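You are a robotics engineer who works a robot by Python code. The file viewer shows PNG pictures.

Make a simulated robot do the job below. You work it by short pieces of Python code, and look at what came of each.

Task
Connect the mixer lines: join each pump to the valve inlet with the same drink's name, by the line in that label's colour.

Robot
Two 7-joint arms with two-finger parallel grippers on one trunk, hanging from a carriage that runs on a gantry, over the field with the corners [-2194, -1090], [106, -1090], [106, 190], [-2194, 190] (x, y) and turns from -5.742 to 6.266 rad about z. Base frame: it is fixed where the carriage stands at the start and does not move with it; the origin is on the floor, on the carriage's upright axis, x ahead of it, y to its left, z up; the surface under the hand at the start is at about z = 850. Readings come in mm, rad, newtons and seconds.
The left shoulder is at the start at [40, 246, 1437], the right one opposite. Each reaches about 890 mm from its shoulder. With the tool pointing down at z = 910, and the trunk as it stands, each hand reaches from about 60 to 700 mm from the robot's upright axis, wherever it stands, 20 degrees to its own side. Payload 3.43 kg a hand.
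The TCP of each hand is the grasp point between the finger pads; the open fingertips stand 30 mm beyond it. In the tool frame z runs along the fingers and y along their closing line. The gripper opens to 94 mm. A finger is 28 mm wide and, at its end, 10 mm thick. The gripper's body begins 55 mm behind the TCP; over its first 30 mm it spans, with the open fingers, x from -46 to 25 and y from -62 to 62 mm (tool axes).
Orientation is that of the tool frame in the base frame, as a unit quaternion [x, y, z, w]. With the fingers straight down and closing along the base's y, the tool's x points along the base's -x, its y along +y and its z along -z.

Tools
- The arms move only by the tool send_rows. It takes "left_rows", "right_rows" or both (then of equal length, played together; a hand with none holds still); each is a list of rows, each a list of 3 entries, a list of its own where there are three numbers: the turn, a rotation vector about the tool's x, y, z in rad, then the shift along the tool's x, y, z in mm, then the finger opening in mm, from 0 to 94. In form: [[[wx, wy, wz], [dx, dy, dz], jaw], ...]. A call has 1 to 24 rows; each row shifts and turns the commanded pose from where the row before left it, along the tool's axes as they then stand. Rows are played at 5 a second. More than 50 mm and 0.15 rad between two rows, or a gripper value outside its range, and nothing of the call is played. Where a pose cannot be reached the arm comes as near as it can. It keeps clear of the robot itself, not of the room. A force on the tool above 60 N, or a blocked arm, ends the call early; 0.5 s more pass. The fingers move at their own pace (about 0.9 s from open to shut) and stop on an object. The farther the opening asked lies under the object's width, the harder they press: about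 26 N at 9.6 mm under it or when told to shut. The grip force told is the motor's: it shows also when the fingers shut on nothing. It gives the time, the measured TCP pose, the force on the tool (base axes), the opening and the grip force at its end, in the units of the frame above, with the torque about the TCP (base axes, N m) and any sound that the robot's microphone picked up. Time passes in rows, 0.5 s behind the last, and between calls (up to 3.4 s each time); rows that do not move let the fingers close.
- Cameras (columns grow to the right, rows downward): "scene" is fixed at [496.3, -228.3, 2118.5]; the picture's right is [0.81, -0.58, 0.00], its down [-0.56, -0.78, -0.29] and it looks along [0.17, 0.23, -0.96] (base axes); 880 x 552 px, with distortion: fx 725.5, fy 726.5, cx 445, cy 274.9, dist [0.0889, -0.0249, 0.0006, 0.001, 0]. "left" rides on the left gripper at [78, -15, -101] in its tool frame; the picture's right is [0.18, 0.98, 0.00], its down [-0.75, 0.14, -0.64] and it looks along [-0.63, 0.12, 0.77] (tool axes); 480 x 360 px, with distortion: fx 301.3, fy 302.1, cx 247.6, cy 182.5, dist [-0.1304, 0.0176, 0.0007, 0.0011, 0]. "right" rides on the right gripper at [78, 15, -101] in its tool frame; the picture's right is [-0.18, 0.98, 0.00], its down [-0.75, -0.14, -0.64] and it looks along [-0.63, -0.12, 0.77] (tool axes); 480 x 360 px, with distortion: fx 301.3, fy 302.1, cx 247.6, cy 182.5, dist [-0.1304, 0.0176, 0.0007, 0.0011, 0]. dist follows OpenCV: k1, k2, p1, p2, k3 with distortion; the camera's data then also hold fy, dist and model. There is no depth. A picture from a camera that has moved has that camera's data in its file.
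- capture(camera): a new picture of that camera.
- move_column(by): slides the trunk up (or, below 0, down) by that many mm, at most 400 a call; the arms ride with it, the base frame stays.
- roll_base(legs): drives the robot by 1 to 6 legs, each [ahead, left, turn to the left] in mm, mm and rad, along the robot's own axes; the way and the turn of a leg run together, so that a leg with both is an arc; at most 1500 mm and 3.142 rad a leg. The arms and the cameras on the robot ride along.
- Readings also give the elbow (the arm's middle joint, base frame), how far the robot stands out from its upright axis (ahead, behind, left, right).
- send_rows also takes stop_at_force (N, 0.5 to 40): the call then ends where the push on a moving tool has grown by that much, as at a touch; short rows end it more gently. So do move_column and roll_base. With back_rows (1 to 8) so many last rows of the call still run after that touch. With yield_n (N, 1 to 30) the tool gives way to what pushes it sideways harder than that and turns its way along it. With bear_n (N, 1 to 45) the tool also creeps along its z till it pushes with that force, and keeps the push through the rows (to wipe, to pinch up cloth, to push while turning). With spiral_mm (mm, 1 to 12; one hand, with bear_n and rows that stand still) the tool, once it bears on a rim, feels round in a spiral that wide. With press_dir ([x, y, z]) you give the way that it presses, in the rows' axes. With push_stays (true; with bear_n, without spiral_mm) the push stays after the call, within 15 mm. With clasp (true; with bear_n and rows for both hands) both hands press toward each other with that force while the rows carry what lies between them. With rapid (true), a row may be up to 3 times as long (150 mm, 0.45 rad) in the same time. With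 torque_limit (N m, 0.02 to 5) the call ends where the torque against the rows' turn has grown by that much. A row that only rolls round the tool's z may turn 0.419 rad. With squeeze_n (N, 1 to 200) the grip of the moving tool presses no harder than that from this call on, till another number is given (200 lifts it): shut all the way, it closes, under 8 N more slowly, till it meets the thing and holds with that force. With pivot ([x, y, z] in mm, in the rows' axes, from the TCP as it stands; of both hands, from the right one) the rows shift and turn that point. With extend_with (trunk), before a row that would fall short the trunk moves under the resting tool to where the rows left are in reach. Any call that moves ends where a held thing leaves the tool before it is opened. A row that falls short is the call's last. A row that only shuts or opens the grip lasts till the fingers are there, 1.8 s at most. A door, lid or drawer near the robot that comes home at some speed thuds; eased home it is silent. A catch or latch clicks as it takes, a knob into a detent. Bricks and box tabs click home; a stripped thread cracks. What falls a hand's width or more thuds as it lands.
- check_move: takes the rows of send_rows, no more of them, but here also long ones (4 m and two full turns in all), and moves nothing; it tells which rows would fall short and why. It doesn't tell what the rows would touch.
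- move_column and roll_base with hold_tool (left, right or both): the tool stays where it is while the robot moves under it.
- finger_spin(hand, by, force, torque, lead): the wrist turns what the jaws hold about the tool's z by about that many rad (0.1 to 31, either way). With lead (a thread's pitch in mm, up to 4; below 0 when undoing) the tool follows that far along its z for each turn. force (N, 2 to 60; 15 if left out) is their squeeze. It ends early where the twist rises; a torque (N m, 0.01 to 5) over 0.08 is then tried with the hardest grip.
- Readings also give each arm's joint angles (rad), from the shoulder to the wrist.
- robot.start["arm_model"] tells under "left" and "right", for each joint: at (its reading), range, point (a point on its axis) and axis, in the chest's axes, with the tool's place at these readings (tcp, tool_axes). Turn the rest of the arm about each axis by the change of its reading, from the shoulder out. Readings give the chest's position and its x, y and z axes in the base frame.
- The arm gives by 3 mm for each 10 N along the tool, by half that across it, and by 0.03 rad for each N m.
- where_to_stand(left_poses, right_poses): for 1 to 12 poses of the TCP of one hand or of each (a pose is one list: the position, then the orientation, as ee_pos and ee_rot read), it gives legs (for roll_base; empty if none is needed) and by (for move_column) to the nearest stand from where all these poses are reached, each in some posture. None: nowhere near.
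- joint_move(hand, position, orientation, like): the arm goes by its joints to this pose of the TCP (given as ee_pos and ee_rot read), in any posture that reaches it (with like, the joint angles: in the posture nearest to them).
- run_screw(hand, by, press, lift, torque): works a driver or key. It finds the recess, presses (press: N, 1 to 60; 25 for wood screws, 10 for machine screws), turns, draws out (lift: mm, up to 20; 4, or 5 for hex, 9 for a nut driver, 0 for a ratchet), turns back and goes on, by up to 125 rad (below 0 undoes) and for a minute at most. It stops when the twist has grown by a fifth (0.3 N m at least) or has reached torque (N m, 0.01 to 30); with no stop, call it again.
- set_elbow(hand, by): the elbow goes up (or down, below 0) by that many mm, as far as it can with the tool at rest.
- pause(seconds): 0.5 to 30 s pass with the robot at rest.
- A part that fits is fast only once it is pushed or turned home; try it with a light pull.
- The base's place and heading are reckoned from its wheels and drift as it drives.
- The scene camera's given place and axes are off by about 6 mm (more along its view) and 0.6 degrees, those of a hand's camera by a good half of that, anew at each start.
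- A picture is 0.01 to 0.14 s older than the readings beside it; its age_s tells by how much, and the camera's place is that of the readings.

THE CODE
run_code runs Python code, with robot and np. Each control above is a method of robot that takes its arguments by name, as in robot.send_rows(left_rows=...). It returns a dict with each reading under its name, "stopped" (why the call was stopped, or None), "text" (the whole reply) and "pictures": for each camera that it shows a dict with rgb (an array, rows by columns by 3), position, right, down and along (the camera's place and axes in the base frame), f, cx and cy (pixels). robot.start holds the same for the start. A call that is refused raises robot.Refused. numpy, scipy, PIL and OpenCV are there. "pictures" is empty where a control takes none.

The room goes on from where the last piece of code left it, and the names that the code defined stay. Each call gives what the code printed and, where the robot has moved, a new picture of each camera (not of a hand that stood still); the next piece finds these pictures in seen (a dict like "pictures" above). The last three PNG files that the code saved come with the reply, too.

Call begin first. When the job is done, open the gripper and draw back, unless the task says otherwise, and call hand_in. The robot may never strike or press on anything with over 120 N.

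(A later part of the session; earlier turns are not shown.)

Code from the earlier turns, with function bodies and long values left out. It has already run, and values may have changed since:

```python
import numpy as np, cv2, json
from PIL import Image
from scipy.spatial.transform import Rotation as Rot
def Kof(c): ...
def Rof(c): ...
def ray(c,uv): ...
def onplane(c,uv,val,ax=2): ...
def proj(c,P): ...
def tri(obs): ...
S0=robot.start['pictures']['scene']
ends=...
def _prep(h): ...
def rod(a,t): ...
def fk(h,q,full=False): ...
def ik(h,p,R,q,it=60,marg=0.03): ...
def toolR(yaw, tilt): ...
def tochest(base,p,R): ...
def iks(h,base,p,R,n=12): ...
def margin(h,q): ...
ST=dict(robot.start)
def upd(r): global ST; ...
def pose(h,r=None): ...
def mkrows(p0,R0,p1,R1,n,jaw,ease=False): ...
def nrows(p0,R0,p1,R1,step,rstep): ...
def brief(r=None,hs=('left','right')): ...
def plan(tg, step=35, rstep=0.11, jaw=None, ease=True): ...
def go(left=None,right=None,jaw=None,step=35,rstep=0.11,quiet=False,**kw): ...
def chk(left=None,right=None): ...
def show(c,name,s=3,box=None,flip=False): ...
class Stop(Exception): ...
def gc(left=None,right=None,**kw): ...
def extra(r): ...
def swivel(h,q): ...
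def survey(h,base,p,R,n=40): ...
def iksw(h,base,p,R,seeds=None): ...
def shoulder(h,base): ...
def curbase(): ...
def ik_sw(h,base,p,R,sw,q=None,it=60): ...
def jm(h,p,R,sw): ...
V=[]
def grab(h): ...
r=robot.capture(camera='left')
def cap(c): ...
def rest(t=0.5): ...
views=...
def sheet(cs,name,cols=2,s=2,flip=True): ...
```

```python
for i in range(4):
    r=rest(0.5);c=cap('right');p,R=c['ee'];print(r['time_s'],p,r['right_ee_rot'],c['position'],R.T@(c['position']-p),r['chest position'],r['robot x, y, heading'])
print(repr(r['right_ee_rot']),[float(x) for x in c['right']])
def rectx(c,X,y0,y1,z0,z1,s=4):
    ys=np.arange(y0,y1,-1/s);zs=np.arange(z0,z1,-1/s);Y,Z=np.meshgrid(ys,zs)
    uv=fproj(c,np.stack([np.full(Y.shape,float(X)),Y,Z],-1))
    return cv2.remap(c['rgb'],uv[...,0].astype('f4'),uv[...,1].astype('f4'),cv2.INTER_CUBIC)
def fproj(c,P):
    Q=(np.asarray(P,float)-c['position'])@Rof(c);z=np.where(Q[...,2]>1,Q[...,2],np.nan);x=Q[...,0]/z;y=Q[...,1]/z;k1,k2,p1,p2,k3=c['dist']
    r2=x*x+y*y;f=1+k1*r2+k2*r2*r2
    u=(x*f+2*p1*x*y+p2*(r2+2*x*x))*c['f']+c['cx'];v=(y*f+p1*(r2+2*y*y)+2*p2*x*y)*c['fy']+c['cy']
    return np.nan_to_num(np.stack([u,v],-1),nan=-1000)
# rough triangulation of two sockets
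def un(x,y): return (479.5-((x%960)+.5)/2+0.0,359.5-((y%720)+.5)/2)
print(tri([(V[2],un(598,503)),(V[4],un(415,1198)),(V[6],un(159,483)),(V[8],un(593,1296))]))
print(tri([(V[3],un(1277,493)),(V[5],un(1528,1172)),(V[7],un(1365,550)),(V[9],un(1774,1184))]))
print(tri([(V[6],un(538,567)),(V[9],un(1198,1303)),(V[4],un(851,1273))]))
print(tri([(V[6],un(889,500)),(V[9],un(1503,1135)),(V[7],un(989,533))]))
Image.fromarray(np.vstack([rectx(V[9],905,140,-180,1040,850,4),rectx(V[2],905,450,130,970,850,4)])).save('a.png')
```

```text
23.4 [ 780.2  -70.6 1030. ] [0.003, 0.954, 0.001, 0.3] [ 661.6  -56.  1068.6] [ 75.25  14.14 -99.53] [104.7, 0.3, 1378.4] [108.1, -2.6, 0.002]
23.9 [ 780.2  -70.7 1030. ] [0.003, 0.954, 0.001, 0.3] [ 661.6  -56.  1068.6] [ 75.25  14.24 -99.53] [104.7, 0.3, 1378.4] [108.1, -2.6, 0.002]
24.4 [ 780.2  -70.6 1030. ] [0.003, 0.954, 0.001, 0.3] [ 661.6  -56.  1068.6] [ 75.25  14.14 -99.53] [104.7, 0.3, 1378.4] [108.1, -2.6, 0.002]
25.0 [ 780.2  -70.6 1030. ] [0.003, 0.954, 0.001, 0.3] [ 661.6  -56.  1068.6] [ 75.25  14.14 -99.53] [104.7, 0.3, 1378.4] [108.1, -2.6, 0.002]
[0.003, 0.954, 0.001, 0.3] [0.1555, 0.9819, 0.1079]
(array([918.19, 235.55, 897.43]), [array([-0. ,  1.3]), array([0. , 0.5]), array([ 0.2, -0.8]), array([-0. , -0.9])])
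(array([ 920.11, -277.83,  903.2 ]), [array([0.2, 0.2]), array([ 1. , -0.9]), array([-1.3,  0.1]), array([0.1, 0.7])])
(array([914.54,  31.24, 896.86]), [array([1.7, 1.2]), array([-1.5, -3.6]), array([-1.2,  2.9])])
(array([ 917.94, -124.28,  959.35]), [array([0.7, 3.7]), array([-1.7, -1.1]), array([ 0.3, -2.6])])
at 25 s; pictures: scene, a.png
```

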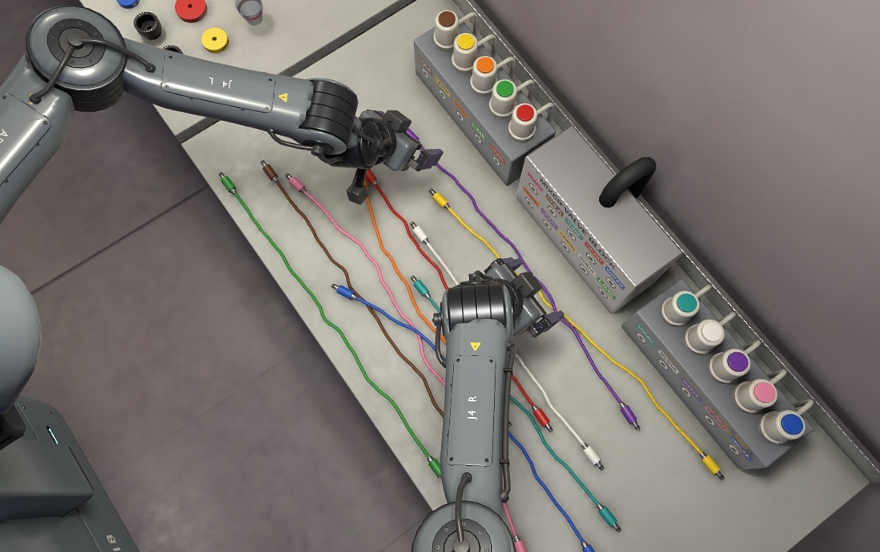

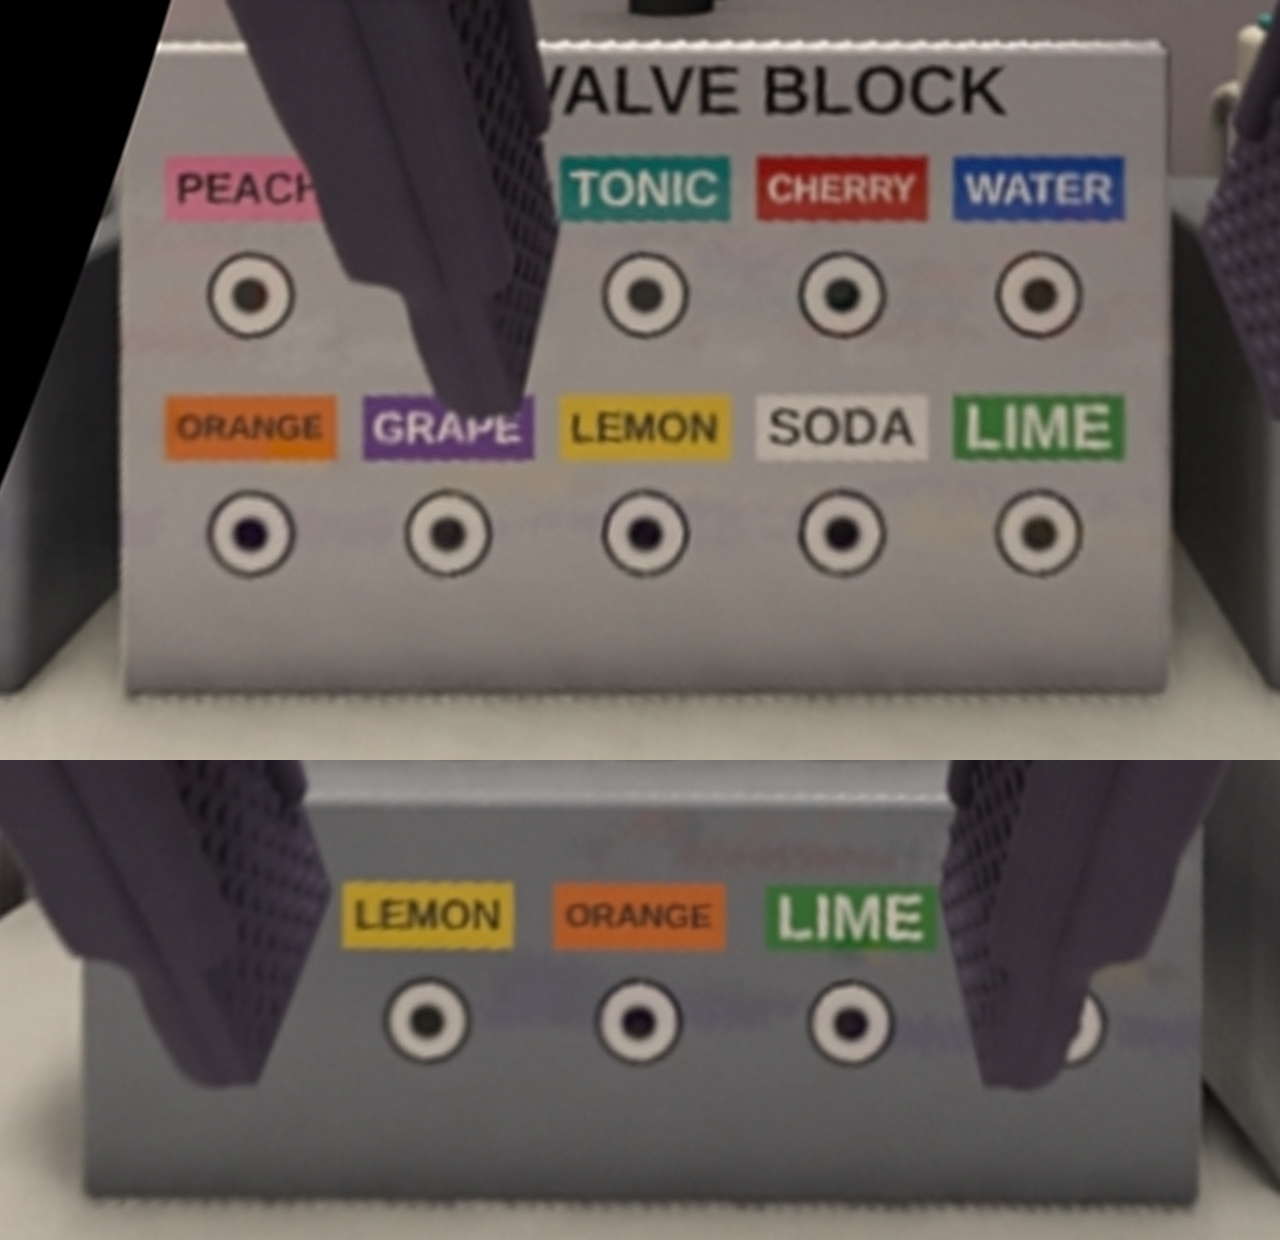

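```python
from scipy.optimize import least_squares
SN={}
for i,n in enumerate(['brown','yellow','orange','green','red']): SN['P'+n]=np.array([918,235.5+(3-i)*56,899.])
for i,n in enumerate(['teal','white','purple','pink','blue']): SN['P'+n]=np.array([920,-278+(1-i)*56,902.])
for i,n in enumerate(['orange','purple','yellow','white','green']): SN['V'+n]=np.array([917,31+(1-i)*52,898.])
for i,n in enumerate(['pink','brown','teal','red','blue']): SN['V'+n]=np.array([917,31+(1-i)*52,961.])
def ringT(s=4):
    g=np.arange(-12.5*s,12.5*s+.1)/s;Y,Z=np.meshgrid(g,g);r=np.hypot(Y,Z)
    T=np.where(r<4.3,0.1,np.where(r<10.1,1,np.where(r<11.3,0.1,0.62))).astype('f4')
    return cv2.GaussianBlur(T,(0,0),0.6*s),r
RT,RR_=ringT()
def findring(c,P,win=12,yaw=0,s=4):
    g=np.arange(-(12.5+win)*s,(12.5+win)*s+.1)/s;A,B=np.meshgrid(g,g);ey=np.array([-np.sin(yaw),np.cos(yaw),0]);ez=np.array([0,0,1.])
    uv=fproj(c,P+A[...,None]*ey+B[...,None]*ez)
    cu=fproj(c,P)
    if not(5<cu[0]<475 and 5<cu[1]<355):return None
    gray=c['rgb'].astype('f4').mean(2)
    im=cv2.remap(gray,uv[...,0].astype('f4'),uv[...,1].astype('f4'),cv2.INTER_CUBIC,borderValue=0)
    m=cv2.matchTemplate(im,RT,cv2.TM_CCOEFF_NORMED);j,i=np.unravel_index(m.argmax(),m.shape)
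    if not(0<i<m.shape[1]-1 and 0<j<m.shape[0]-1):return None
    di=0.5*(m[j,i-1]-m[j,i+1])/(m[j,i-1]-2*m[j,i]+m[j,i+1]);dj=0.5*(m[j-1,i]-m[j+1,i])/(m[j-1,i]-2*m[j,i]+m[j+1,i])
    Q=P+((i+di)/s-win)*ey+((j+dj)/s-win)*ez
    return fproj(c,Q),float(m[j,i]),Q
def detect(c,SS,win=12,thr=0.86,yaw=0):
    o={}
    for n,P in SS.items():
        f=findring(c,P,win,yaw)
        if f and f[1]>thr:o[n]=f
    return o
for k,c in enumerate(V):
    c['det']=detect(c,SN,thr=0.6);print(k,c['hand'],{n:round(f[1],2) for n,f in c['det'].items()})
```

```text
0 left {'Pbrown': 0.92, 'Pyellow': 0.92, 'Porange': 0.93, 'Pgreen': 0.94, 'Pred': 0.93, 'Vorange': 0.9, 'Vpurple': 0.91, 'Vyellow': 0.9, 'Vwhite': 0.89, 'Vpink': 0.91, 'Vbrown': 0.91, 'Vteal': 0.91}
1 right {'Pteal': 0.94, 'Pwhite': 0.94, 'Ppurple': 0.93, 'Ppink': 0.92, 'Pblue': 0.92, 'Vpurple': 0.9, 'Vyellow': 0.91, 'Vwhite': 0.91, 'Vgreen': 0.92, 'Vteal': 0.91, 'Vred': 0.91, 'Vblue': 0.91}
2 left {'Pyellow': 0.97, 'Porange': 0.98, 'Pgreen': 0.98, 'Vorange': 0.92}
3 right {'Pteal': 0.82, 'Pwhite': 0.97, 'Ppurple': 0.97, 'Ppink': 0.97}
4 left {'Pbrown': 0.96, 'Pyellow': 0.95, 'Porange': 0.94, 'Pgreen': 0.97, 'Pred': 0.98, 'Vorange': 0.88, 'Vpurple': 0.91, 'Vbrown': 0.92}
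5 right {'Pteal': 0.98, 'Pwhite': 0.97, 'Ppink': 0.96, 'Pblue': 0.96, 'Vwhite': 0.91, 'Vred': 0.88}
6 left {'Porange': 0.95, 'Pgreen': 0.96, 'Pred': 0.97, 'Vorange': 0.92, 'Vpurple': 0.92, 'Vyellow': 0.9, 'Vwhite': 0.92, 'Vgreen': 0.92, 'Vpink': 0.91, 'Vbrown': 0.92, 'Vblue': 0.91}
7 right {'Pteal': 0.98, 'Pwhite': 0.97, 'Ppurple': 0.96, 'Ppink': 0.96, 'Pblue': 0.63, 'Vgreen': 0.91, 'Vblue': 0.69}
8 left {'Pbrown': 0.95, 'Pyellow': 0.96, 'Porange': 0.97, 'Pgreen': 0.97, 'Pred': 0.98, 'Vorange': 0.8}
9 right {'Pteal': 0.96, 'Pwhite': 0.96, 'Ppurple': 0.95, 'Vorange': 0.91, 'Vpurple': 0.92, 'Vyellow': 0.91, 'Vwhite': 0.91, 'Vgreen': 0.92, 'Vpink': 0.92, 'Vteal': 0.92, 'Vred': 0.92, 'Vblue': 0.91}
at 25 s; pictures: none, as the robot has not moved
```

```python
views=[(([760,250,980],toolR(-20,20)),([800,-60,980],toolR(10,30))),
       (([790,330,960],toolR(-25,30)),([850,-100,950],toolR(0,32))),
       (([850,260,940],toolR(0,32)),([790,-360,960],toolR(25,30))),
       (([850,120,950],toolR(0,32)),([850,-290,940],toolR(0,32))),
       (([790,60,1000],toolR(20,42)),([740,-250,980],toolR(20,15))),
       (([720,140,1080],toolR(0,12)),([790,-200,1000],toolR(-20,42))),
       (([700,160,1000],toolR(0,35)),([700,-160,1050],toolR(0,20)))]
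for a,b in views:
    try:
        gc(left=a,right=b,quiet=True);rest();grab('left');grab('right')
    except Stop as e: print('skip',e)
for k,c in enumerate(V):
    c['det']=detect(c,SN,thr=0.89);print(k,c['hand'],len(c['det']),end='; ')
brief()
```

```text
0 left 12; 1 right 12; 2 left 4; 3 right 3; 4 left 7; 5 right 5; 6 left 11; 7 right 5; 8 left 5; 9 right 12; 10 left 4; 11 right 5; 12 left 4; 13 right 6; 14 left 3; 15 right 3; 16 left 3; 17 right 3; 18 left 8; 19 right 4; 20 left 5; 21 right 5; 22 left 7; 23 right 8;   left p [698.9 159.6 999.7] yaw -0.0 tilt 35.2 roll 0.3 F [-0.1  0.6  0.3] w 94.1 g 0.1 q [ 1.41  0.6  -1.8   1.66 -0.89 -0.67  2.45]
  right p [ 697.9 -159.9 1049.5] yaw 0.1 tilt 19.9 roll 0.3 F [ 0.2 -0.3  0.2] w 94.1 g 0.0 q [ 1.58  0.53 -1.8   1.55 -1.16 -0.28  2.56]
at 40 s; pictures: scene, right, left
```

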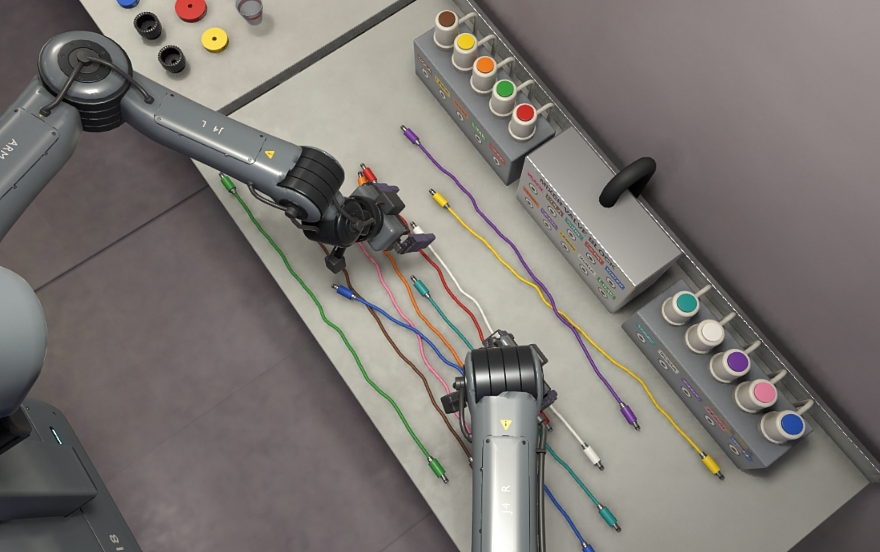

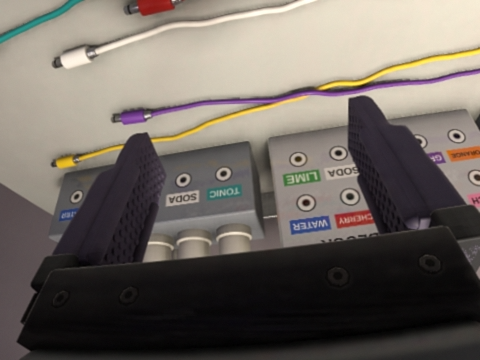

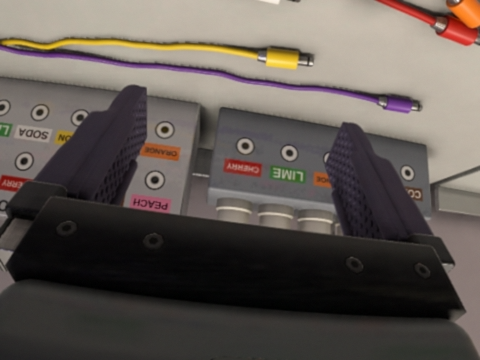

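```python
NOM={}
for h,sg in(('left',-1),('right',1)):
    Ms=np.mean([c['ee'][1].T@Rof(c) for c in V if c['hand']==h],0);u,s,vt=np.linalg.svd(Ms)
    NOM[h]=(np.mean([c['ee'][1].T@(c['position']-c['ee'][0]) for c in V if c['hand']==h],0),u@vt)
    print(h,NOM[h][0],np.std([c['ee'][1].T@(c['position']-c['ee'][0]) for c in V if c['hand']==h],0))
def withpose(c,p,R):
    d=dict(c);d['position']=p;d['right'],d['down'],d['along']=R.T;return d
def campose(c,x,src):
    if src=='ee':
        p,R=c['ee'];t,M=NOM[c['hand']];p0=p+R@t;R0=R@M
    else: p0,R0=c['position'],Rof(c)
    return withpose(c,p0+R0@x[:3],R0@Rot.from_rotvec(x[3:6]/1000).as_matrix())
ROWS={'L':['Pbrown','Pyellow','Porange','Pgreen','Pred'],'R':['Pteal','Pwhite','Ppurple','Ppink','Pblue'],'Vl':['Vorange','Vpurple','Vyellow','Vwhite','Vgreen'],'Vu':['Vpink','Vbrown','Vteal','Vred','Vblue']}
def grid(g):
    S={}
    for k,(r,dz) in enumerate((('L',0),('R',0),('Vl',0),('Vu',g[15]))):
        a=g[5*min(k,2):5*min(k,2)+5]
        for i,n in enumerate(ROWS[r]):
            S[n]=np.array([a[0],a[1],a[2]+dz])+(2-i)*a[3]*np.array([-np.sin(a[4]/1000),np.cos(a[4]/1000),0])
    return S
g0=np.array([918,291,899,56,0,920,-334,902,56,0,917,-21,898,52,0,63.])
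def res(x,src):
    S=grid(x[12:28]);o=[]
    for k,c in enumerate(V):
        cc=campose(c,x[:6] if c['hand']=='left' else x[6:12],src)
        e=x[28+6*k:34+6*k];cc=withpose(cc,cc['position']+e[:3],Rot.from_rotvec(e[3:]/1000).as_matrix()@Rof(cc))
        ns=list(c['det'])
        o.append(((fproj(cc,np.array([S[n] for n in ns]))-np.array([c['det'][n][0] for n in ns]))/0.15).ravel());o.append(e/np.array([.7,.7,.7,2,2,2]))
    o.append(x[:12]/np.array([4,4,4,7,7,7]*2))
    return np.concatenate(o)
FIT={}
for src in('ee','cam'):
    f=least_squares(res,np.r_[np.zeros(12),g0,np.zeros(6*len(V))],args=(src,),loss='soft_l1',f_scale=3);FIT[src]=f.x
    sd=np.sqrt(np.diag(np.linalg.inv(f.jac.T@f.jac)))
    print(src,f.cost,'\n mounts',f.x[:12],'\n sd',sd[:12],'\n grid',f.x[12:28],'\n sd',sd[12:28]);E=f.x[28:].reshape(-1,6);print(' view err sd',E.std(0))
print(FIT['ee'][28:].reshape(-1,6))
```

```text
left [  78.18  -14.47 -100.34] [0.61 0.57 1.  ]
right [  76.31   14.08 -100.78] [0.86 0.53 0.88]
ee 27.213855894162933 
 mounts [ 2.88  6.48  1.05  2.62  1.58 -2.88  0.88 -1.41  3.57  2.97 -2.47 -0.83] 
 sd [1.02 1.35 0.91 1.67 1.68 0.91 0.96 1.3  0.9  1.81 1.6  0.92] 
 grid [ 920.8   295.63  901.39   55.94   -0.13  920.86 -334.13  901.21   55.97   -0.3   920.89  -19.16  896.25   52.03   -0.23   63.01] 
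 sd [0.91 0.94 1.39 0.11 1.82 0.91 0.95 1.4  0.11 1.83 0.77 0.84 1.39 0.09 1.61 0.12]
 view err sd [0.42 0.39 0.54 0.73 0.85 0.97]
cam 27.063994367226297 
 mounts [ 1.16  6.73  1.38  2.43  2.44 -3.04 -0.58 -0.88  4.26  2.37 -1.66 -0.93] 
 sd [1.03 1.36 0.92 1.67 1.68 0.92 0.97 1.32 0.91 1.82 1.6  0.93] 
 grid [ 921.61  294.34  901.52   55.99    0.15  922.03 -335.72  901.38   56.05    0.42  921.72  -20.54  896.48   52.      0.5    63.01] 
 sd [0.91 0.94 1.4  0.11 1.83 0.92 0.95 1.41 0.11 1.84 0.77 0.85 1.4  0.09 1.62 0.12]
 view err sd [0.53 0.34 0.52 0.95 0.88 0.66]
[[-0.77  0.69  1.18 -0.05 -0.31  2.47]
 [-0.32  0.04  0.44 -0.13 -0.08 -1.83]
 [-0.92  0.42  1.23 -0.79 -1.01  0.16]
 [-0.36 -0.21 -0.26 -1.23  0.92  0.16]
 [ 0.69  0.31 -0.58  1.46  0.55  0.16]
 [-0.14  0.01  0.25 -0.13 -0.32 -1.25]
 [-0.3  -0.76 -0.31 -0.22  0.76 -0.16]
 [ 0.4  -0.05  0.29  0.36 -1.14  0.39]
 [ 0.07  0.05 -0.47  0.24  0.87  0.13]
 [ 0.43  0.16  0.42  0.4  -0.88  1.23]
 [ 0.5  -0.17  0.21 -1.49 -1.06 -0.02]
 [-0.07 -0.72 -0.97 -0.19  1.73 -0.25]
 [-0.01 -0.45  0.31  0.53 -0.59 -1.51]
 [-0.52 -0.41 -0.11 -1.19  0.56 -1.26]
 [ 0.08 -0.72 -0.42 -0.5   0.59 -1.03]
 [ 0.36  0.26  0.77  1.03 -1.8  -0.  ]
 [-0.06  0.1  -0.58 -0.04  0.94 -0.9 ]
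 [ 0.48  0.59 -0.25  0.6   0.06  1.17]
 [-0.18  0.11  0.23  0.34 -0.48  0.66]
 [-0.1   0.18 -0.41  0.94  1.06  0.13]
 [ 0.17 -0.22 -0.02 -0.06 -0.4   0.6 ]
 [-0.29  0.13 -0.18  0.28  0.65  1.4 ]
 [ 0.71  0.45 -0.45 -0.01  0.65  0.03]
 [ 0.12  0.14 -0.11 -1.12 -0.04 -0.09]]
at 40 s; pictures: none, as the robot has not moved
```

```python
def mountof(h):
    x=FIT['ee'][:6] if h=='left' else FIT['ee'][6:12];t,M=NOM[h]
    return t+M@x[:3],M@Rot.from_rotvec(x[3:]/1000).as_matrix()
MOUNT={h:mountof(h) for h in NOM};print(MOUNT)
def cal(c):
    # calibrated camera: mean of the two pose sources
    h=c['hand'];sl=slice(0,6) if h=='left' else slice(6,12)
    a=campose(c,FIT['ee'][sl],'ee');b=campose(c,FIT['cam'][sl],'cam')
    Ra,Rb=Rof(a),Rof(b);R=Ra@Rot.from_rotvec(Rot.from_matrix(Ra.T@Rb).as_rotvec()/2).as_matrix()
    return withpose(c,(a['position']+b['position'])/2,R)
def toolcam(c): return withpose(c,*MOUNT[c['hand']])
SOCK={n:(grid(FIT['ee'][12:28])[n]+grid(FIT['cam'][12:28])[n])/2 for n in SN}
def rect(c,O,eu,ev,u0,u1,v0,v1,s=6,gridmm=10):
    # picture laid on the plane O+u*eu+v*ev; u to the right, v up
    us=np.arange(u0,u1,1/s);vs=np.arange(v1,v0,-1/s);U,W=np.meshgrid(us,vs)
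    uv=fproj(c,np.array(O,float)+U[...,None]*np.array(eu,float)+W[...,None]*np.array(ev,float))
    im=cv2.remap(c['rgb'],uv[...,0].astype('f4'),uv[...,1].astype('f4'),cv2.INTER_CUBIC)
    if gridmm:
        for u in range(int(np.ceil(u0/gridmm))*gridmm,int(u1),gridmm):
            for v in range(int(np.ceil(v0/gridmm))*gridmm,int(v1),gridmm):
                cv2.circle(im,(int(round((u-u0)*s)),int(round((v1-v)*s))),1,(0,255,255),-1)
            cv2.putText(im,str(u),(int((u-u0)*s)-8,12),0,0.36,(255,255,0),1)
        for v in range(int(np.ceil(v0/gridmm))*gridmm,int(v1),gridmm): cv2.putText(im,str(v),(1,int((v1-v)*s)+4),0,0.36,(255,255,0),1)
    return im
ims=[]
for k in(8,7):
    for y in(47,-47):
        im=rect(toolcam(V[k]),[0,y,0],[-1,0,0],[0,0,-1],-30,30,-45,30,6)
        ims.append(im)
Image.fromarray(np.clip(np.hstack(ims)*1.5,0,255).astype('u1')).save('a.png')
Image.fromarray(np.vstack([rect(cal(V[2]),[0,0,860],[0,-1,0],[1,0,0],-380,-280,800,850,10),rect(cal(V[5]),[0,0,860],[0,-1,0],[1,0,0],250,350,800,850,10)])).save('b.png')
```

```text
{'left': (array([  73.17,  -10.6 , -103.7 ]), array([[ 0.19, -0.75, -0.63],
       [ 0.98,  0.14,  0.12],
       [ 0.  , -0.64,  0.77]])), 'right': (array([ 74.96,  14.72, -97.13]), array([[-0.19, -0.76, -0.63],
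       [ 0.98, -0.14, -0.12],
       [ 0.  , -0.64,  0.77]]))}
at 40 s; pictures: a.png, b.png
```

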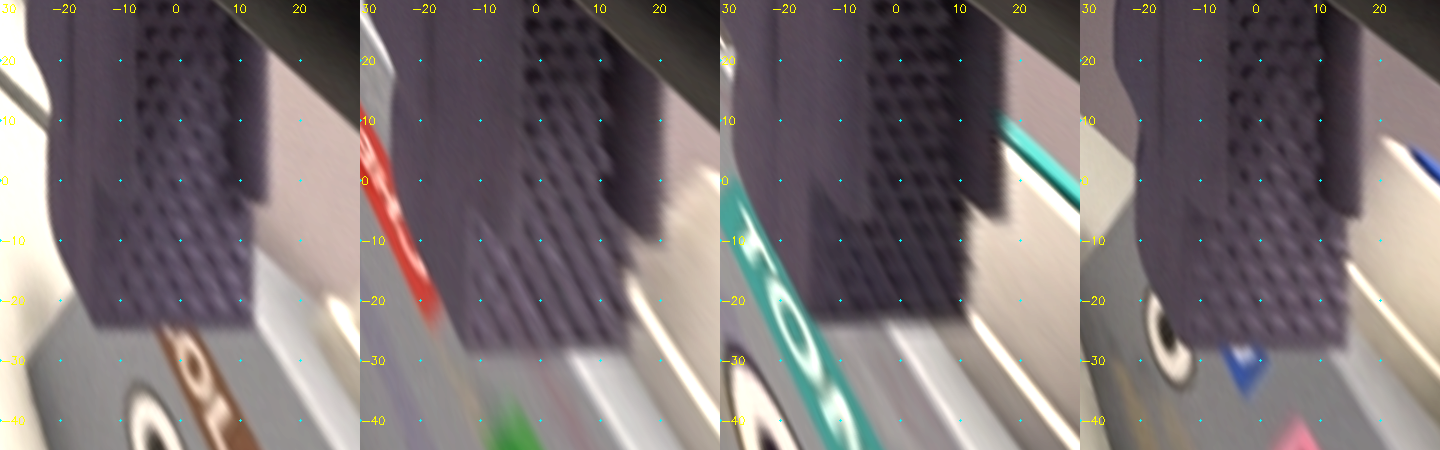

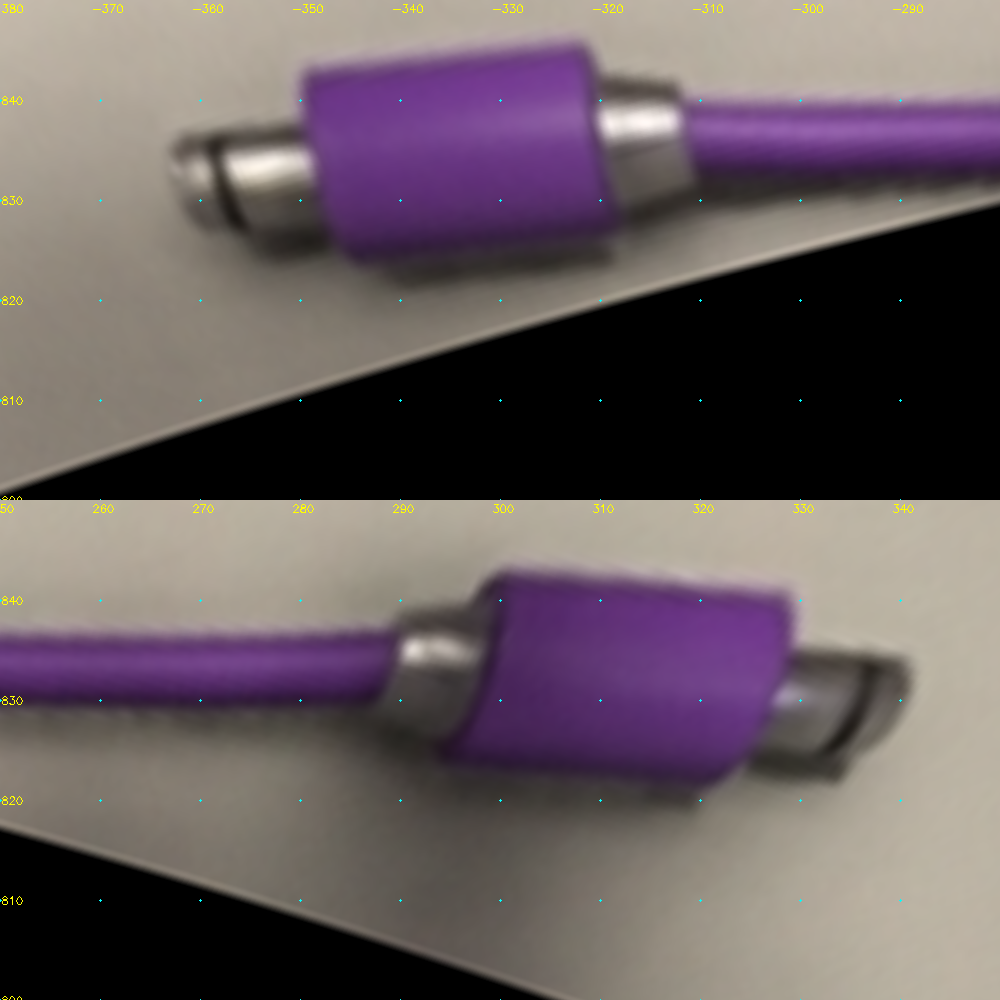

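```python
gc(left=([560,300,1180],toolR(0,15)),right=([560,-300,1180],toolR(0,15)));rest()
S1=cap('scene')
Sall=seen['scene'] if 'scene' in seen else None
# socket centres picked in the enlarged scene crops
A={'Pbrown':(101,293),'Pyellow':(169,378),'Porange':(239,465),'Pgreen':(312,554),'Pred':(386,645),'Vpink':(533,757),'Vorange':(516,811),'Vbrown':(608,847),'Vpurple':(588,899),'Vteal':(685,939),'Vyellow':(660,987),'Vred':(763,1034),'Vwhite':(735,1079),'Vblue':(843,1131),'Vgreen':(812,1172)}
B={'Pteal':(205,438),'Pwhite':(316,572),'Ppurple':(430,710),'Ppink':(548,852),'Pblue':(670,997)}
obs={n:((u+.5)/4-.5+400,(v+.5)/4-.5) for n,(u,v) in A.items()};obs.update({n:((u+.5)/5-.5+600,(v+.5)/5-.5+250) for n,(u,v) in B.items()})
def scam(c,x): return withpose(c,S0['position']+x[:3],Rof(S0)@Rot.from_rotvec(x[3:]/1000).as_matrix())
def rs_(x):
    return np.r_[((fproj(scam(S0,x),np.array([SOCK[n] for n in obs]))-np.array(list(obs.values())))/0.3).ravel(),x/np.array([6,6,10,10,10,10])]
f=least_squares(rs_,np.zeros(6));SX=f.x;print(SX,np.abs(f.fun[:-6]).max()*0.3)
def smap(c,name='map.png',z=857,s=1.3,box=(-620,620,420,1000)):
    im=rect(scam(c,SX),[0,0,z],[0,-1,0],[1,0,0],box[0],box[1],box[2],box[3],s,50);Image.fromarray(im).save(name);return im
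smap(S1);
for k,v in ends.items():
    p=onplane(scam(S0,SX),np.array(v)/2-0.25,859);print(k,p[0],p[1])
```

```text
left p [ 562.2  299.4 1178.6] yaw 0.1 tilt 15.1 roll -0.1 F [-0.3 -0.7 -0.1] w 94.1 g 0.0 q [ 2.06  1.05 -1.96  2.13 -1.35 -0.01  2.63]
  right p [ 558.5 -299.3 1180. ] yaw -0.0 tilt 15.3 roll -0.1 F [0.  0.6 0.8] w 94.1 g 0.0 q [ 2.13  1.05 -2.04  2.15 -1.32  0.01  2.65]
[ 3.72 -1.05  0.1   0.32  6.75  8.29] 0.42356160005539323
green [501.52 456.18 859.  ] [ 516.85 -195.69  859.  ]
brown [580.65 424.48 859.  ] [ 569.5  -233.87  859.  ]
pink [604.84 379.66 859.  ] [ 554.01 -371.    859.  ]
orange [704.83 307.72 859.  ] [ 657.17 -182.46  859.  ]
red [726.4  316.01 859.  ] [ 708.69 -229.88  859.  ]
white [734.9  165.57 859.  ] [ 738.9  -327.02  859.  ]
teal [676.48  80.4  859.  ] [ 698.87 -416.43  859.  ]
blue [559.42 152.72 859.  ] [ 638.64 -436.86  859.  ]
yellow [804.83 199.31 859.  ] [ 888.08 -452.39  859.  ]
purple [836.56 336.29 859.  ] [ 831.16 -313.52  859.  ]
at 43 s; pictures: scene, right, left, map.png
```

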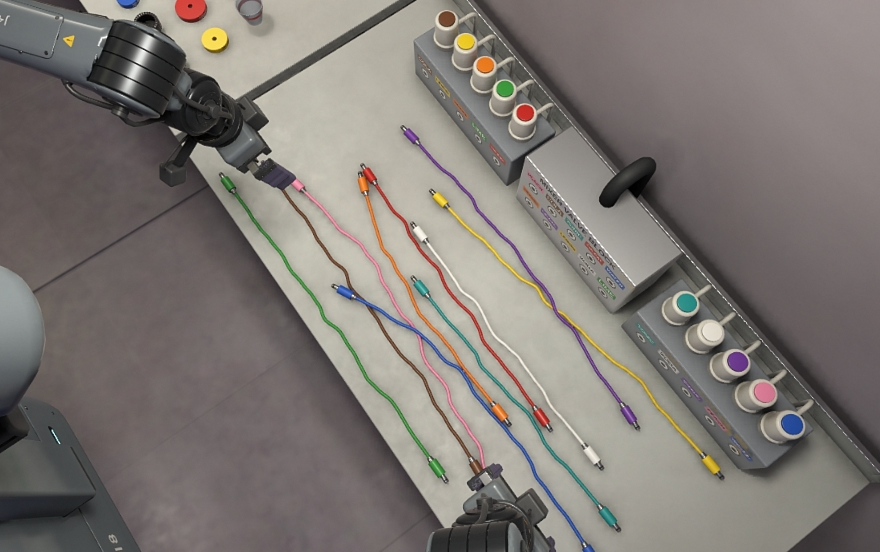

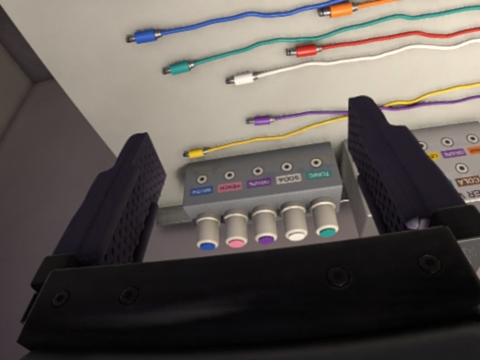

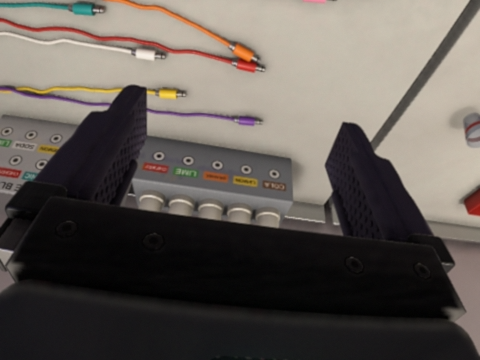

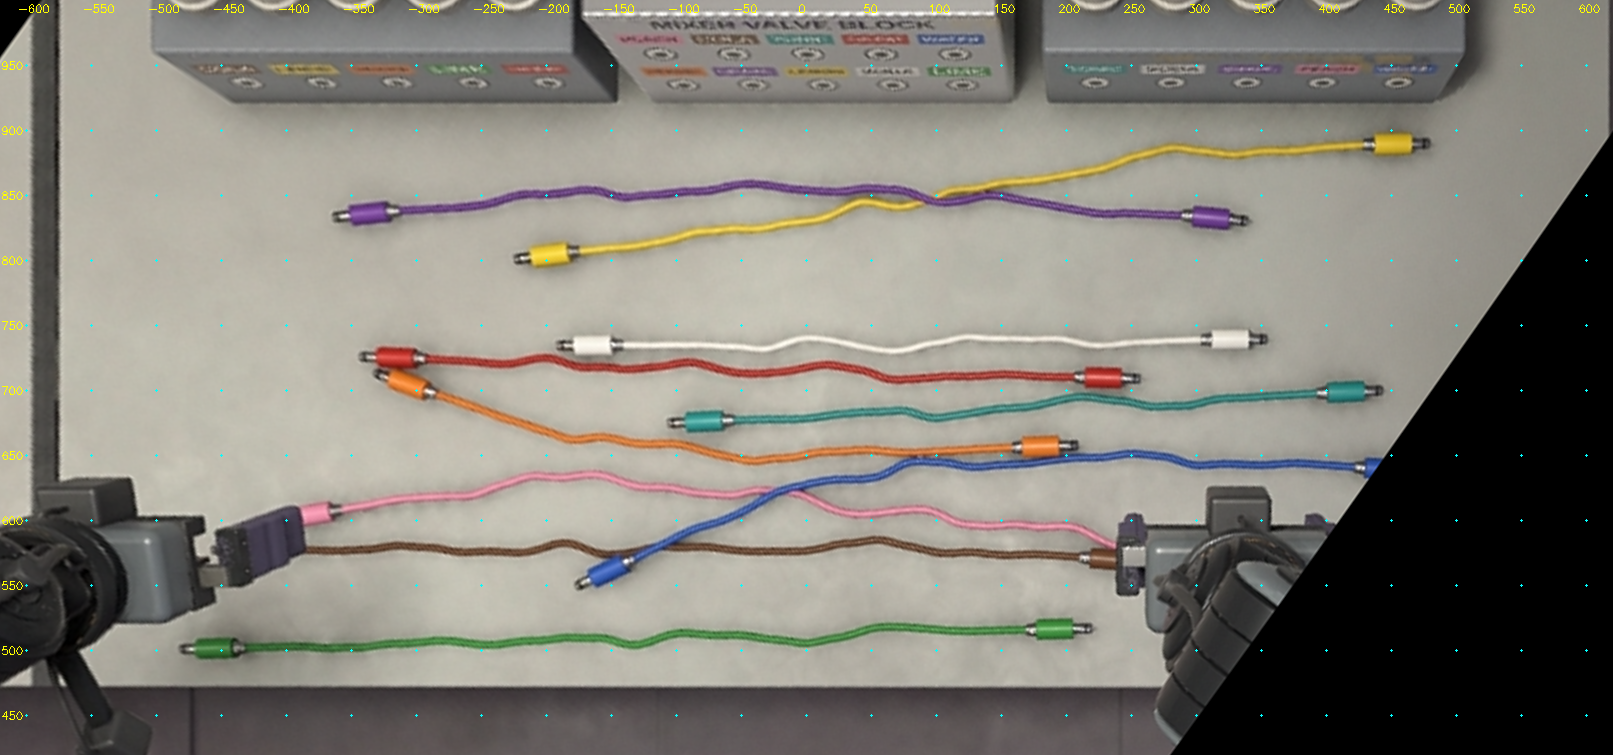

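```python
TM=[np.eye(3),np.zeros(3)]   # reckoned frame -> map frame
def rawpose(h,r=None):
    r=r or ST
    return np.array(r[h+'_ee_pos'],float),Rot.from_quat(r[h+'_ee_rot']).as_matrix()
def pose(h,r=None):
    p,R=rawpose(h,r);return TM[0]@p+TM[1],TM[0]@R
def curbase():
    c=TM[0]@np.array(ST['chest position'])+TM[1];a=TM[0]@np.array(ST['chest axes'][0])
    return (c[0],c[1],np.arctan2(a[1],a[0]),c[2])
def cap(c):
    r=robot.capture(camera=c);v=dict(r['pictures'][c])
    if c!='scene': v['ee']=rawpose(c);v['hand']=c
    return v
def mapcam(c):
    a=cal(c);return withpose(c,TM[0]@a['position']+TM[1],TM[0]@Rof(a))
def jm(h,p,R,sw=None,q=None):
    if q is None:
        q,ok=ik_sw(h,curbase(),np.array(p,float),R,sw)
        if not ok: raise Stop('no ik')
    pr=TM[0].T@(np.array(p,float)-TM[1]);Rr=TM[0].T@R
    r=upd(robot.joint_move(hand=h,position=[float(v) for v in pr],orientation=[float(v) for v in Rot.from_matrix(Rr).as_quat()],like=[float(v) for v in q]))
    print(r['stopped'],extra(r));brief(hs=(h,));print('  swivel',round(swivel(h,np.array(r[h+'_joint angles']))),r[h+'_elbow'])
    return r
def base_to(x,y,hd,**kw):
    b=curbase();d=Rot.from_euler('z',-b[2]).apply([x-b[0],y-b[1],0]);t=np.radians(hd)-b[2];legs=[]
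    if np.hypot(d[0],d[1])>8: legs.append([float(d[0]),float(d[1]),0.])
    if abs(t)>0.02: legs.append([0.,0.,float(t)])
    if not legs:return
    r=upd(robot.roll_base(legs=legs,**kw));b=curbase();print('base',r['stopped'],extra(r),np.round([b[0],b[1],np.degrees(b[2]),b[3]],1))
    if r['stopped']: raise Stop(r['stopped'])
base_to(92,-200,-45);brief()
print(chk(left=[([760,-230,1040],toolR(-80,20)),([831,-290,960],toolR(-90,30)),([831,-300,885],toolR(-90,30)),([820,-290,1000],toolR(-90,30)),([800,-335,1000],toolR(0,30)),([895,-335,926],toolR(0,30))])['text'])
```

```text
base None [] [  91.2 -202.7  -43.7 1374.7]
  left p [ 627.8 -305.7 1178.2] yaw -43.7 tilt 15.0 roll -0.2 F [-0.1 -0.2  0.9] w 94.1 g 0.1 q [ 2.06  1.05 -1.96  2.13 -1.35 -0.01  2.63]
  right p [ 210.5 -735.8 1178.8] yaw -44.0 tilt 15.4 roll 0.0 F [-0.4 -0.2 -0.3] w 94.1 g 0.1 q [ 2.13  1.05 -2.04  2.15 -1.32  0.    2.65]
every row is in reach
at 46 s; pictures: scene, right, left
```

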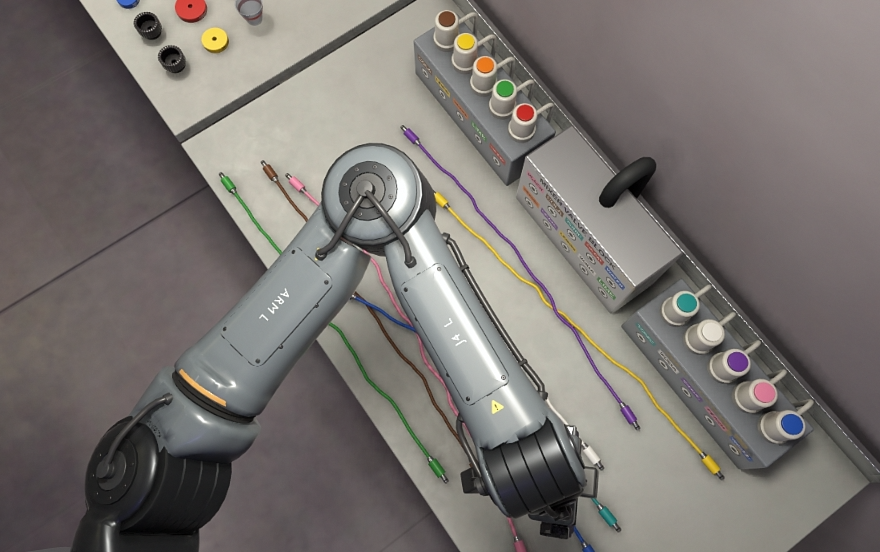

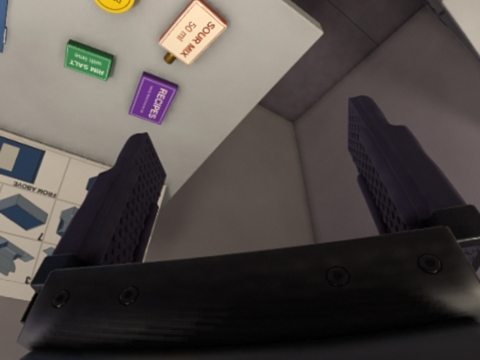

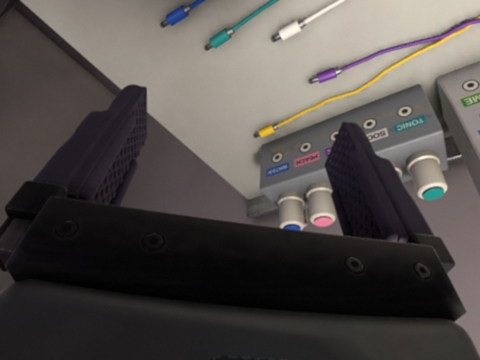

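```python
rest();cr=cap('right');m=mapcam(cr)
for n,uv in dict(corner=(323,33),edge=(165,187),edge2=(285,0),sheet1=(85,160),sheet2=(0,130),sheet3=(150,240),sheet4=(20,300)).items():print(n,onplane(m,uv,850),onplane(m,uv,950))
print(ST['right_elbow'],ST['stands out'])
show(cr,'a.png',2,flip=True)
gc(left=([740,-300,1020],toolR(-20,25)));rest();c=cap('left');m=mapcam(c)
d=detect(m,SOCK,20,0.85)
for n,f in d.items():print(n,round(f[1],2),f[2]-SOCK[n])
```

```text
corner [ 375.88 -757.31  850.  ] [ 319.94 -732.44  950.  ]
edge [  345.16 -1231.67   850.  ] [  296.83 -1089.26   950.  ]
edge2 [ 301.29 -753.84  850.  ] [ 263.82 -729.82  950.  ]
sheet1 [  160.4  -1228.85   850.  ] [  157.85 -1087.14   950.  ]
sheet2 [   -9.45 -1224.87   850.  ] [   30.08 -1084.15   950.  ]
sheet3 [  421.17 -1534.64   850.  ] [  354.01 -1317.16   950.  ]
sheet4 [   64.82 -2777.47   850.  ] [   85.95 -2252.04   950.  ]
[-121.4, -733.3, 1463.7] [488.0, 94.0, 601.0, 602.0]
  left p [ 744.2 -302.2 1017.4] yaw -19.9 tilt 24.8 roll 0.1 F [ 0.9  0.1 -0.1] w 94.1 g 0.0 q [ 1.69  0.99 -2.09  1.77 -0.97 -0.41  2.7 ]
Pwhite 0.96 [ 0.   -0.63  0.05]
Ppurple 0.96 [ 0.   -0.59  0.05]
Ppink 0.96 [ 0.   -0.57  0.04]
Pblue 0.95 [ 0.   -0.58  0.06]
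Vgreen 0.93 [ 0.   -0.96  0.02]
Vblue 0.92 [ 0.   -0.79 -0.15]
at 49 s; pictures: scene, left, a.png
```

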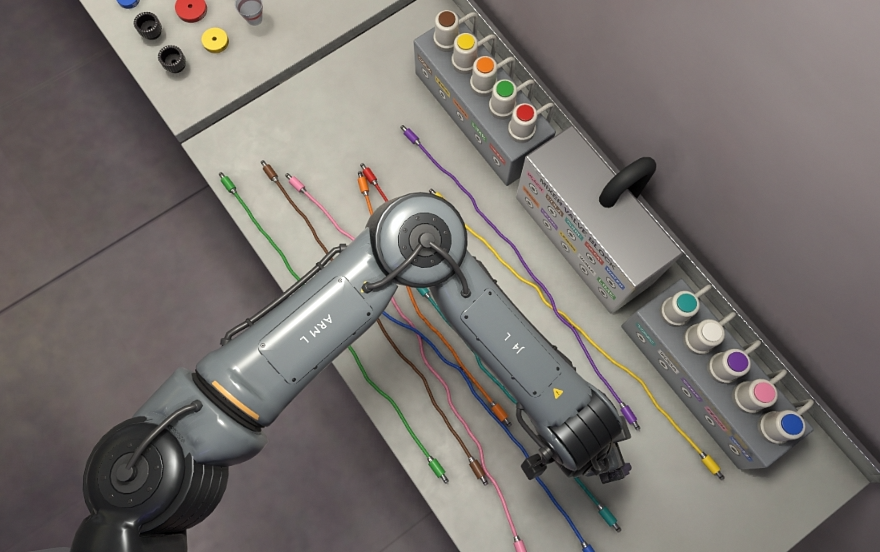

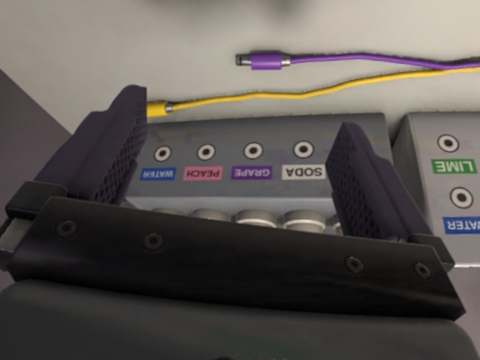

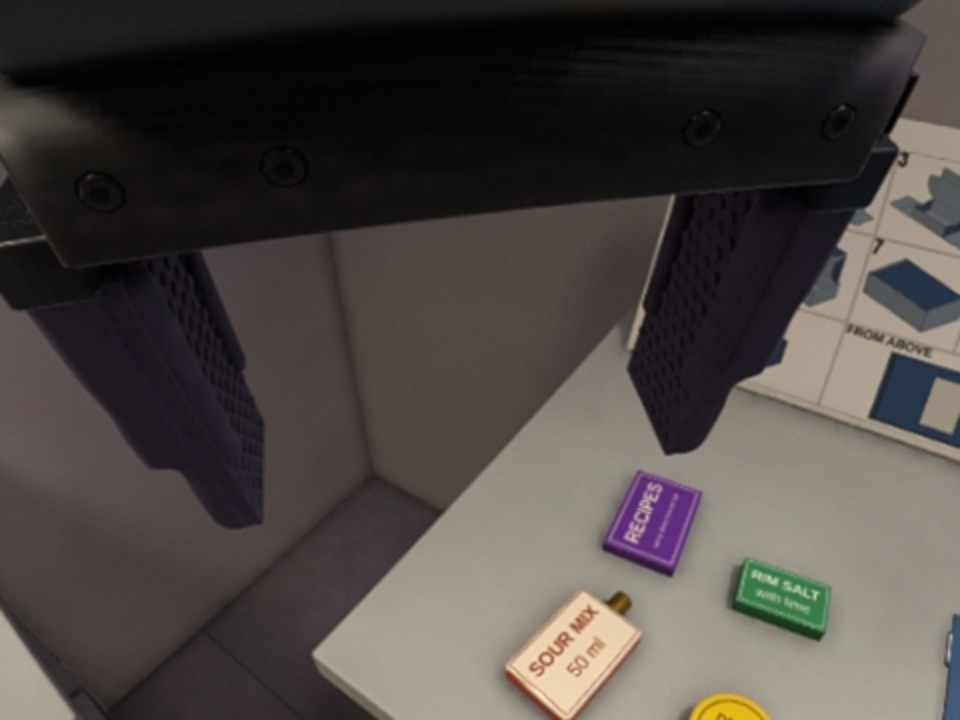

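```python
from scipy.optimize import minimize
from scipy.ndimage import map_coordinates
from scipy.spatial import ConvexHull
PR,PL=7.8,28.
ZT=851.4
def dirv(yaw,pitch=0):
    y,p=np.radians(yaw),np.radians(pitch);return np.array([np.cos(y)*np.cos(p),np.sin(y)*np.cos(p),np.sin(p)])
_t=np.linspace(0,2*np.pi,32,endpoint=False)
def circ(C,a,r):
    u=np.cross(a,[0.013,0.02,1]);u/=np.linalg.norm(u);v=np.cross(a,u);return C+r*(np.cos(_t)[:,None]*u+np.sin(_t)[:,None]*v)
def hull(m,C,a,r,s0,s1):
    p=fproj(m,np.r_[circ(C+s0*a,a,r),circ(C+s1*a,a,r)]);return p[ConvexHull(p).vertices]
def resamp(H,n=64):
    H2=np.r_[H,H[:1]];L=np.r_[0,np.cumsum(np.linalg.norm(np.diff(H2,axis=0),axis=1))];s=(np.arange(n)+.5)/n*L[-1]
    f=lambda s:np.c_[np.interp(s%L[-1],L,H2[:,0]),np.interp(s%L[-1],L,H2[:,1])]
    P=f(s);T=f(s+.7)-f(s-.7);T/=np.linalg.norm(T,axis=1)[:,None];return P,np.c_[T[:,1],-T[:,0]]
COL={'purple':(115,50,150),'yellow':(225,185,30),'green':(40,130,40),'red':(190,35,30),'orange':(230,115,35),'pink':(235,125,160),'brown':(110,65,38),'teal':(30,135,125),'blue':(35,70,165),'white':(235,228,220)}
def member(m,col):
    im=m['rgb'].astype('f4')+4;ch=im/im.sum(2,keepdims=True)
    if col=='white':
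        g=im.mean(2);return (g/100*np.exp(-(np.linalg.norm(ch-np.array([.345,.337,.318]),axis=2)/0.1)**2)).astype('f4')
    g=np.array([.35,.34,.31]);t=np.array(COL[col],float)+4;t/=t.sum();d=t-g;n=np.linalg.norm(d);d/=n
    v=(im-im.sum(2,keepdims=True)*g);al=v@d;pe=np.linalg.norm(v-al[...,None]*d,axis=2)
    return np.clip((al-1.5*np.maximum(pe-0.2*np.abs(al)-3,0))/(n*(0.5*im.sum(2)+0.5*0.7*sum(COL[col]))),0,1).astype('f4')
def edge(m,F,C,a,r=None,L=None,w=1.3):
    r=r or PR;L=L or PL
    try:P,N=resamp(hull(m,C,a,r,-L/2,L/2))
    except Exception:return -1
    g=lambda Q:map_coordinates(F,[Q[:,1],Q[:,0]],order=1,mode='nearest')
    return float(np.mean(g(P-w*N)-g(P+w*N)))
def fitplug(ms,col,x,y,yaw,z=None,rng=8,free=False):
    ms=ms if isinstance(ms,list) else [ms];z=z or ZT+PR;Fs=[cv2.GaussianBlur(member(m,col),(0,0),0.6) for m in ms]
    sc=lambda v,w=1.3:-sum(edge(m,F,np.array([v[0],v[1],z+(v[3] if free else 0)]),dirv(v[2]),*((v[4],v[5]) if free else()),w=w) for m,F in zip(ms,Fs))/len(ms)
    g=np.arange(-rng,rng+.1,2.)
    cs=sorted([(sc([x+a,y+b,yaw,0,PR,PL],3),x+a,y+b) for a in g for b in g])[:3];best=None
    for _,a,b in cs:
        v0=np.array([a,b,yaw]+([0,PR,PL] if free else []))
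        o=minimize(sc,v0,method='Nelder-Mead',options=dict(xatol=.03,fatol=1e-4,initial_simplex=np.r_[[v0],v0+np.diag([1.5,1.5,5]+([1,.5,1] if free else []))]))
        if best is None or o.fun<best.fun:best=o
    return best.x,-best.fun
def overlay(m,C,a,s=6,half=(60,55),pts=()):
    cu=fproj(m,C);x0=int(np.clip(cu[0]-half[0],0,m['rgb'].shape[1]-2*half[0]));y0=int(np.clip(cu[1]-half[1],0,m['rgb'].shape[0]-2*half[1]))
    im=cv2.resize(m['rgb'][y0:y0+2*half[1],x0:x0+2*half[0]],None,fx=s,fy=s,interpolation=cv2.INTER_CUBIC)
    T=lambda p:np.round((p-[x0,y0]+.5)*s-.5).astype('i4')
    for H in(hull(m,C,a,PR,-PL/2,PL/2),hull(m,C,a,4,PL/2+9,PL/2+13.5)):
        for p in T(resamp(H,40)[0]):cv2.circle(im,tuple(int(v) for v in p),1,(0,255,255),-1)
    for P in pts: cv2.drawMarker(im,tuple(int(v) for v in T(fproj(m,P))),(255,0,0),cv2.MARKER_CROSS,14,1)
    return np.ascontiguousarray(im[::-1,::-1]) if 'hand' in m else im
def save(ims,name='a.png'): Image.fromarray(np.hstack(ims)).save(name)
m0=m
gc(left=([828,-285,965],toolR(-92,15)),jaw=40);rest();m1=mapcam(cap('left'))
v,s=fitplug([m0,m1],'purple',831.2,-313.5,-94,free=True);print(v,s)
v1,s=fitplug([m1],'purple',831.2,-313.5,-94);print(v1,s)
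v0,s=fitplug([m0],'purple',831.2,-313.5,-94);print(v0,s)
save([overlay(mm,np.array([v[0],v[1],ZT+PR+v[3]]),dirv(v[2])) for mm in(m0,m1)])
```

```text
left p [ 824.4 -284.   966.9] yaw -92.3 tilt 15.0 roll -0.1 F [ 0.5 -0.8  1. ] w 40.6 g 0.0 q [ 1.59  0.87 -2.19  1.13 -0.78  0.38  1.13]
[ 830.71 -311.15  -95.39    2.38    7.38   27.13] 0.43890371918678284
[ 830.97 -312.54  -95.4 ] 0.3291155695915222
[ 832.61 -311.34  -94.55] 0.5153838992118835
at 52 s; pictures: scene, left, a.png
```

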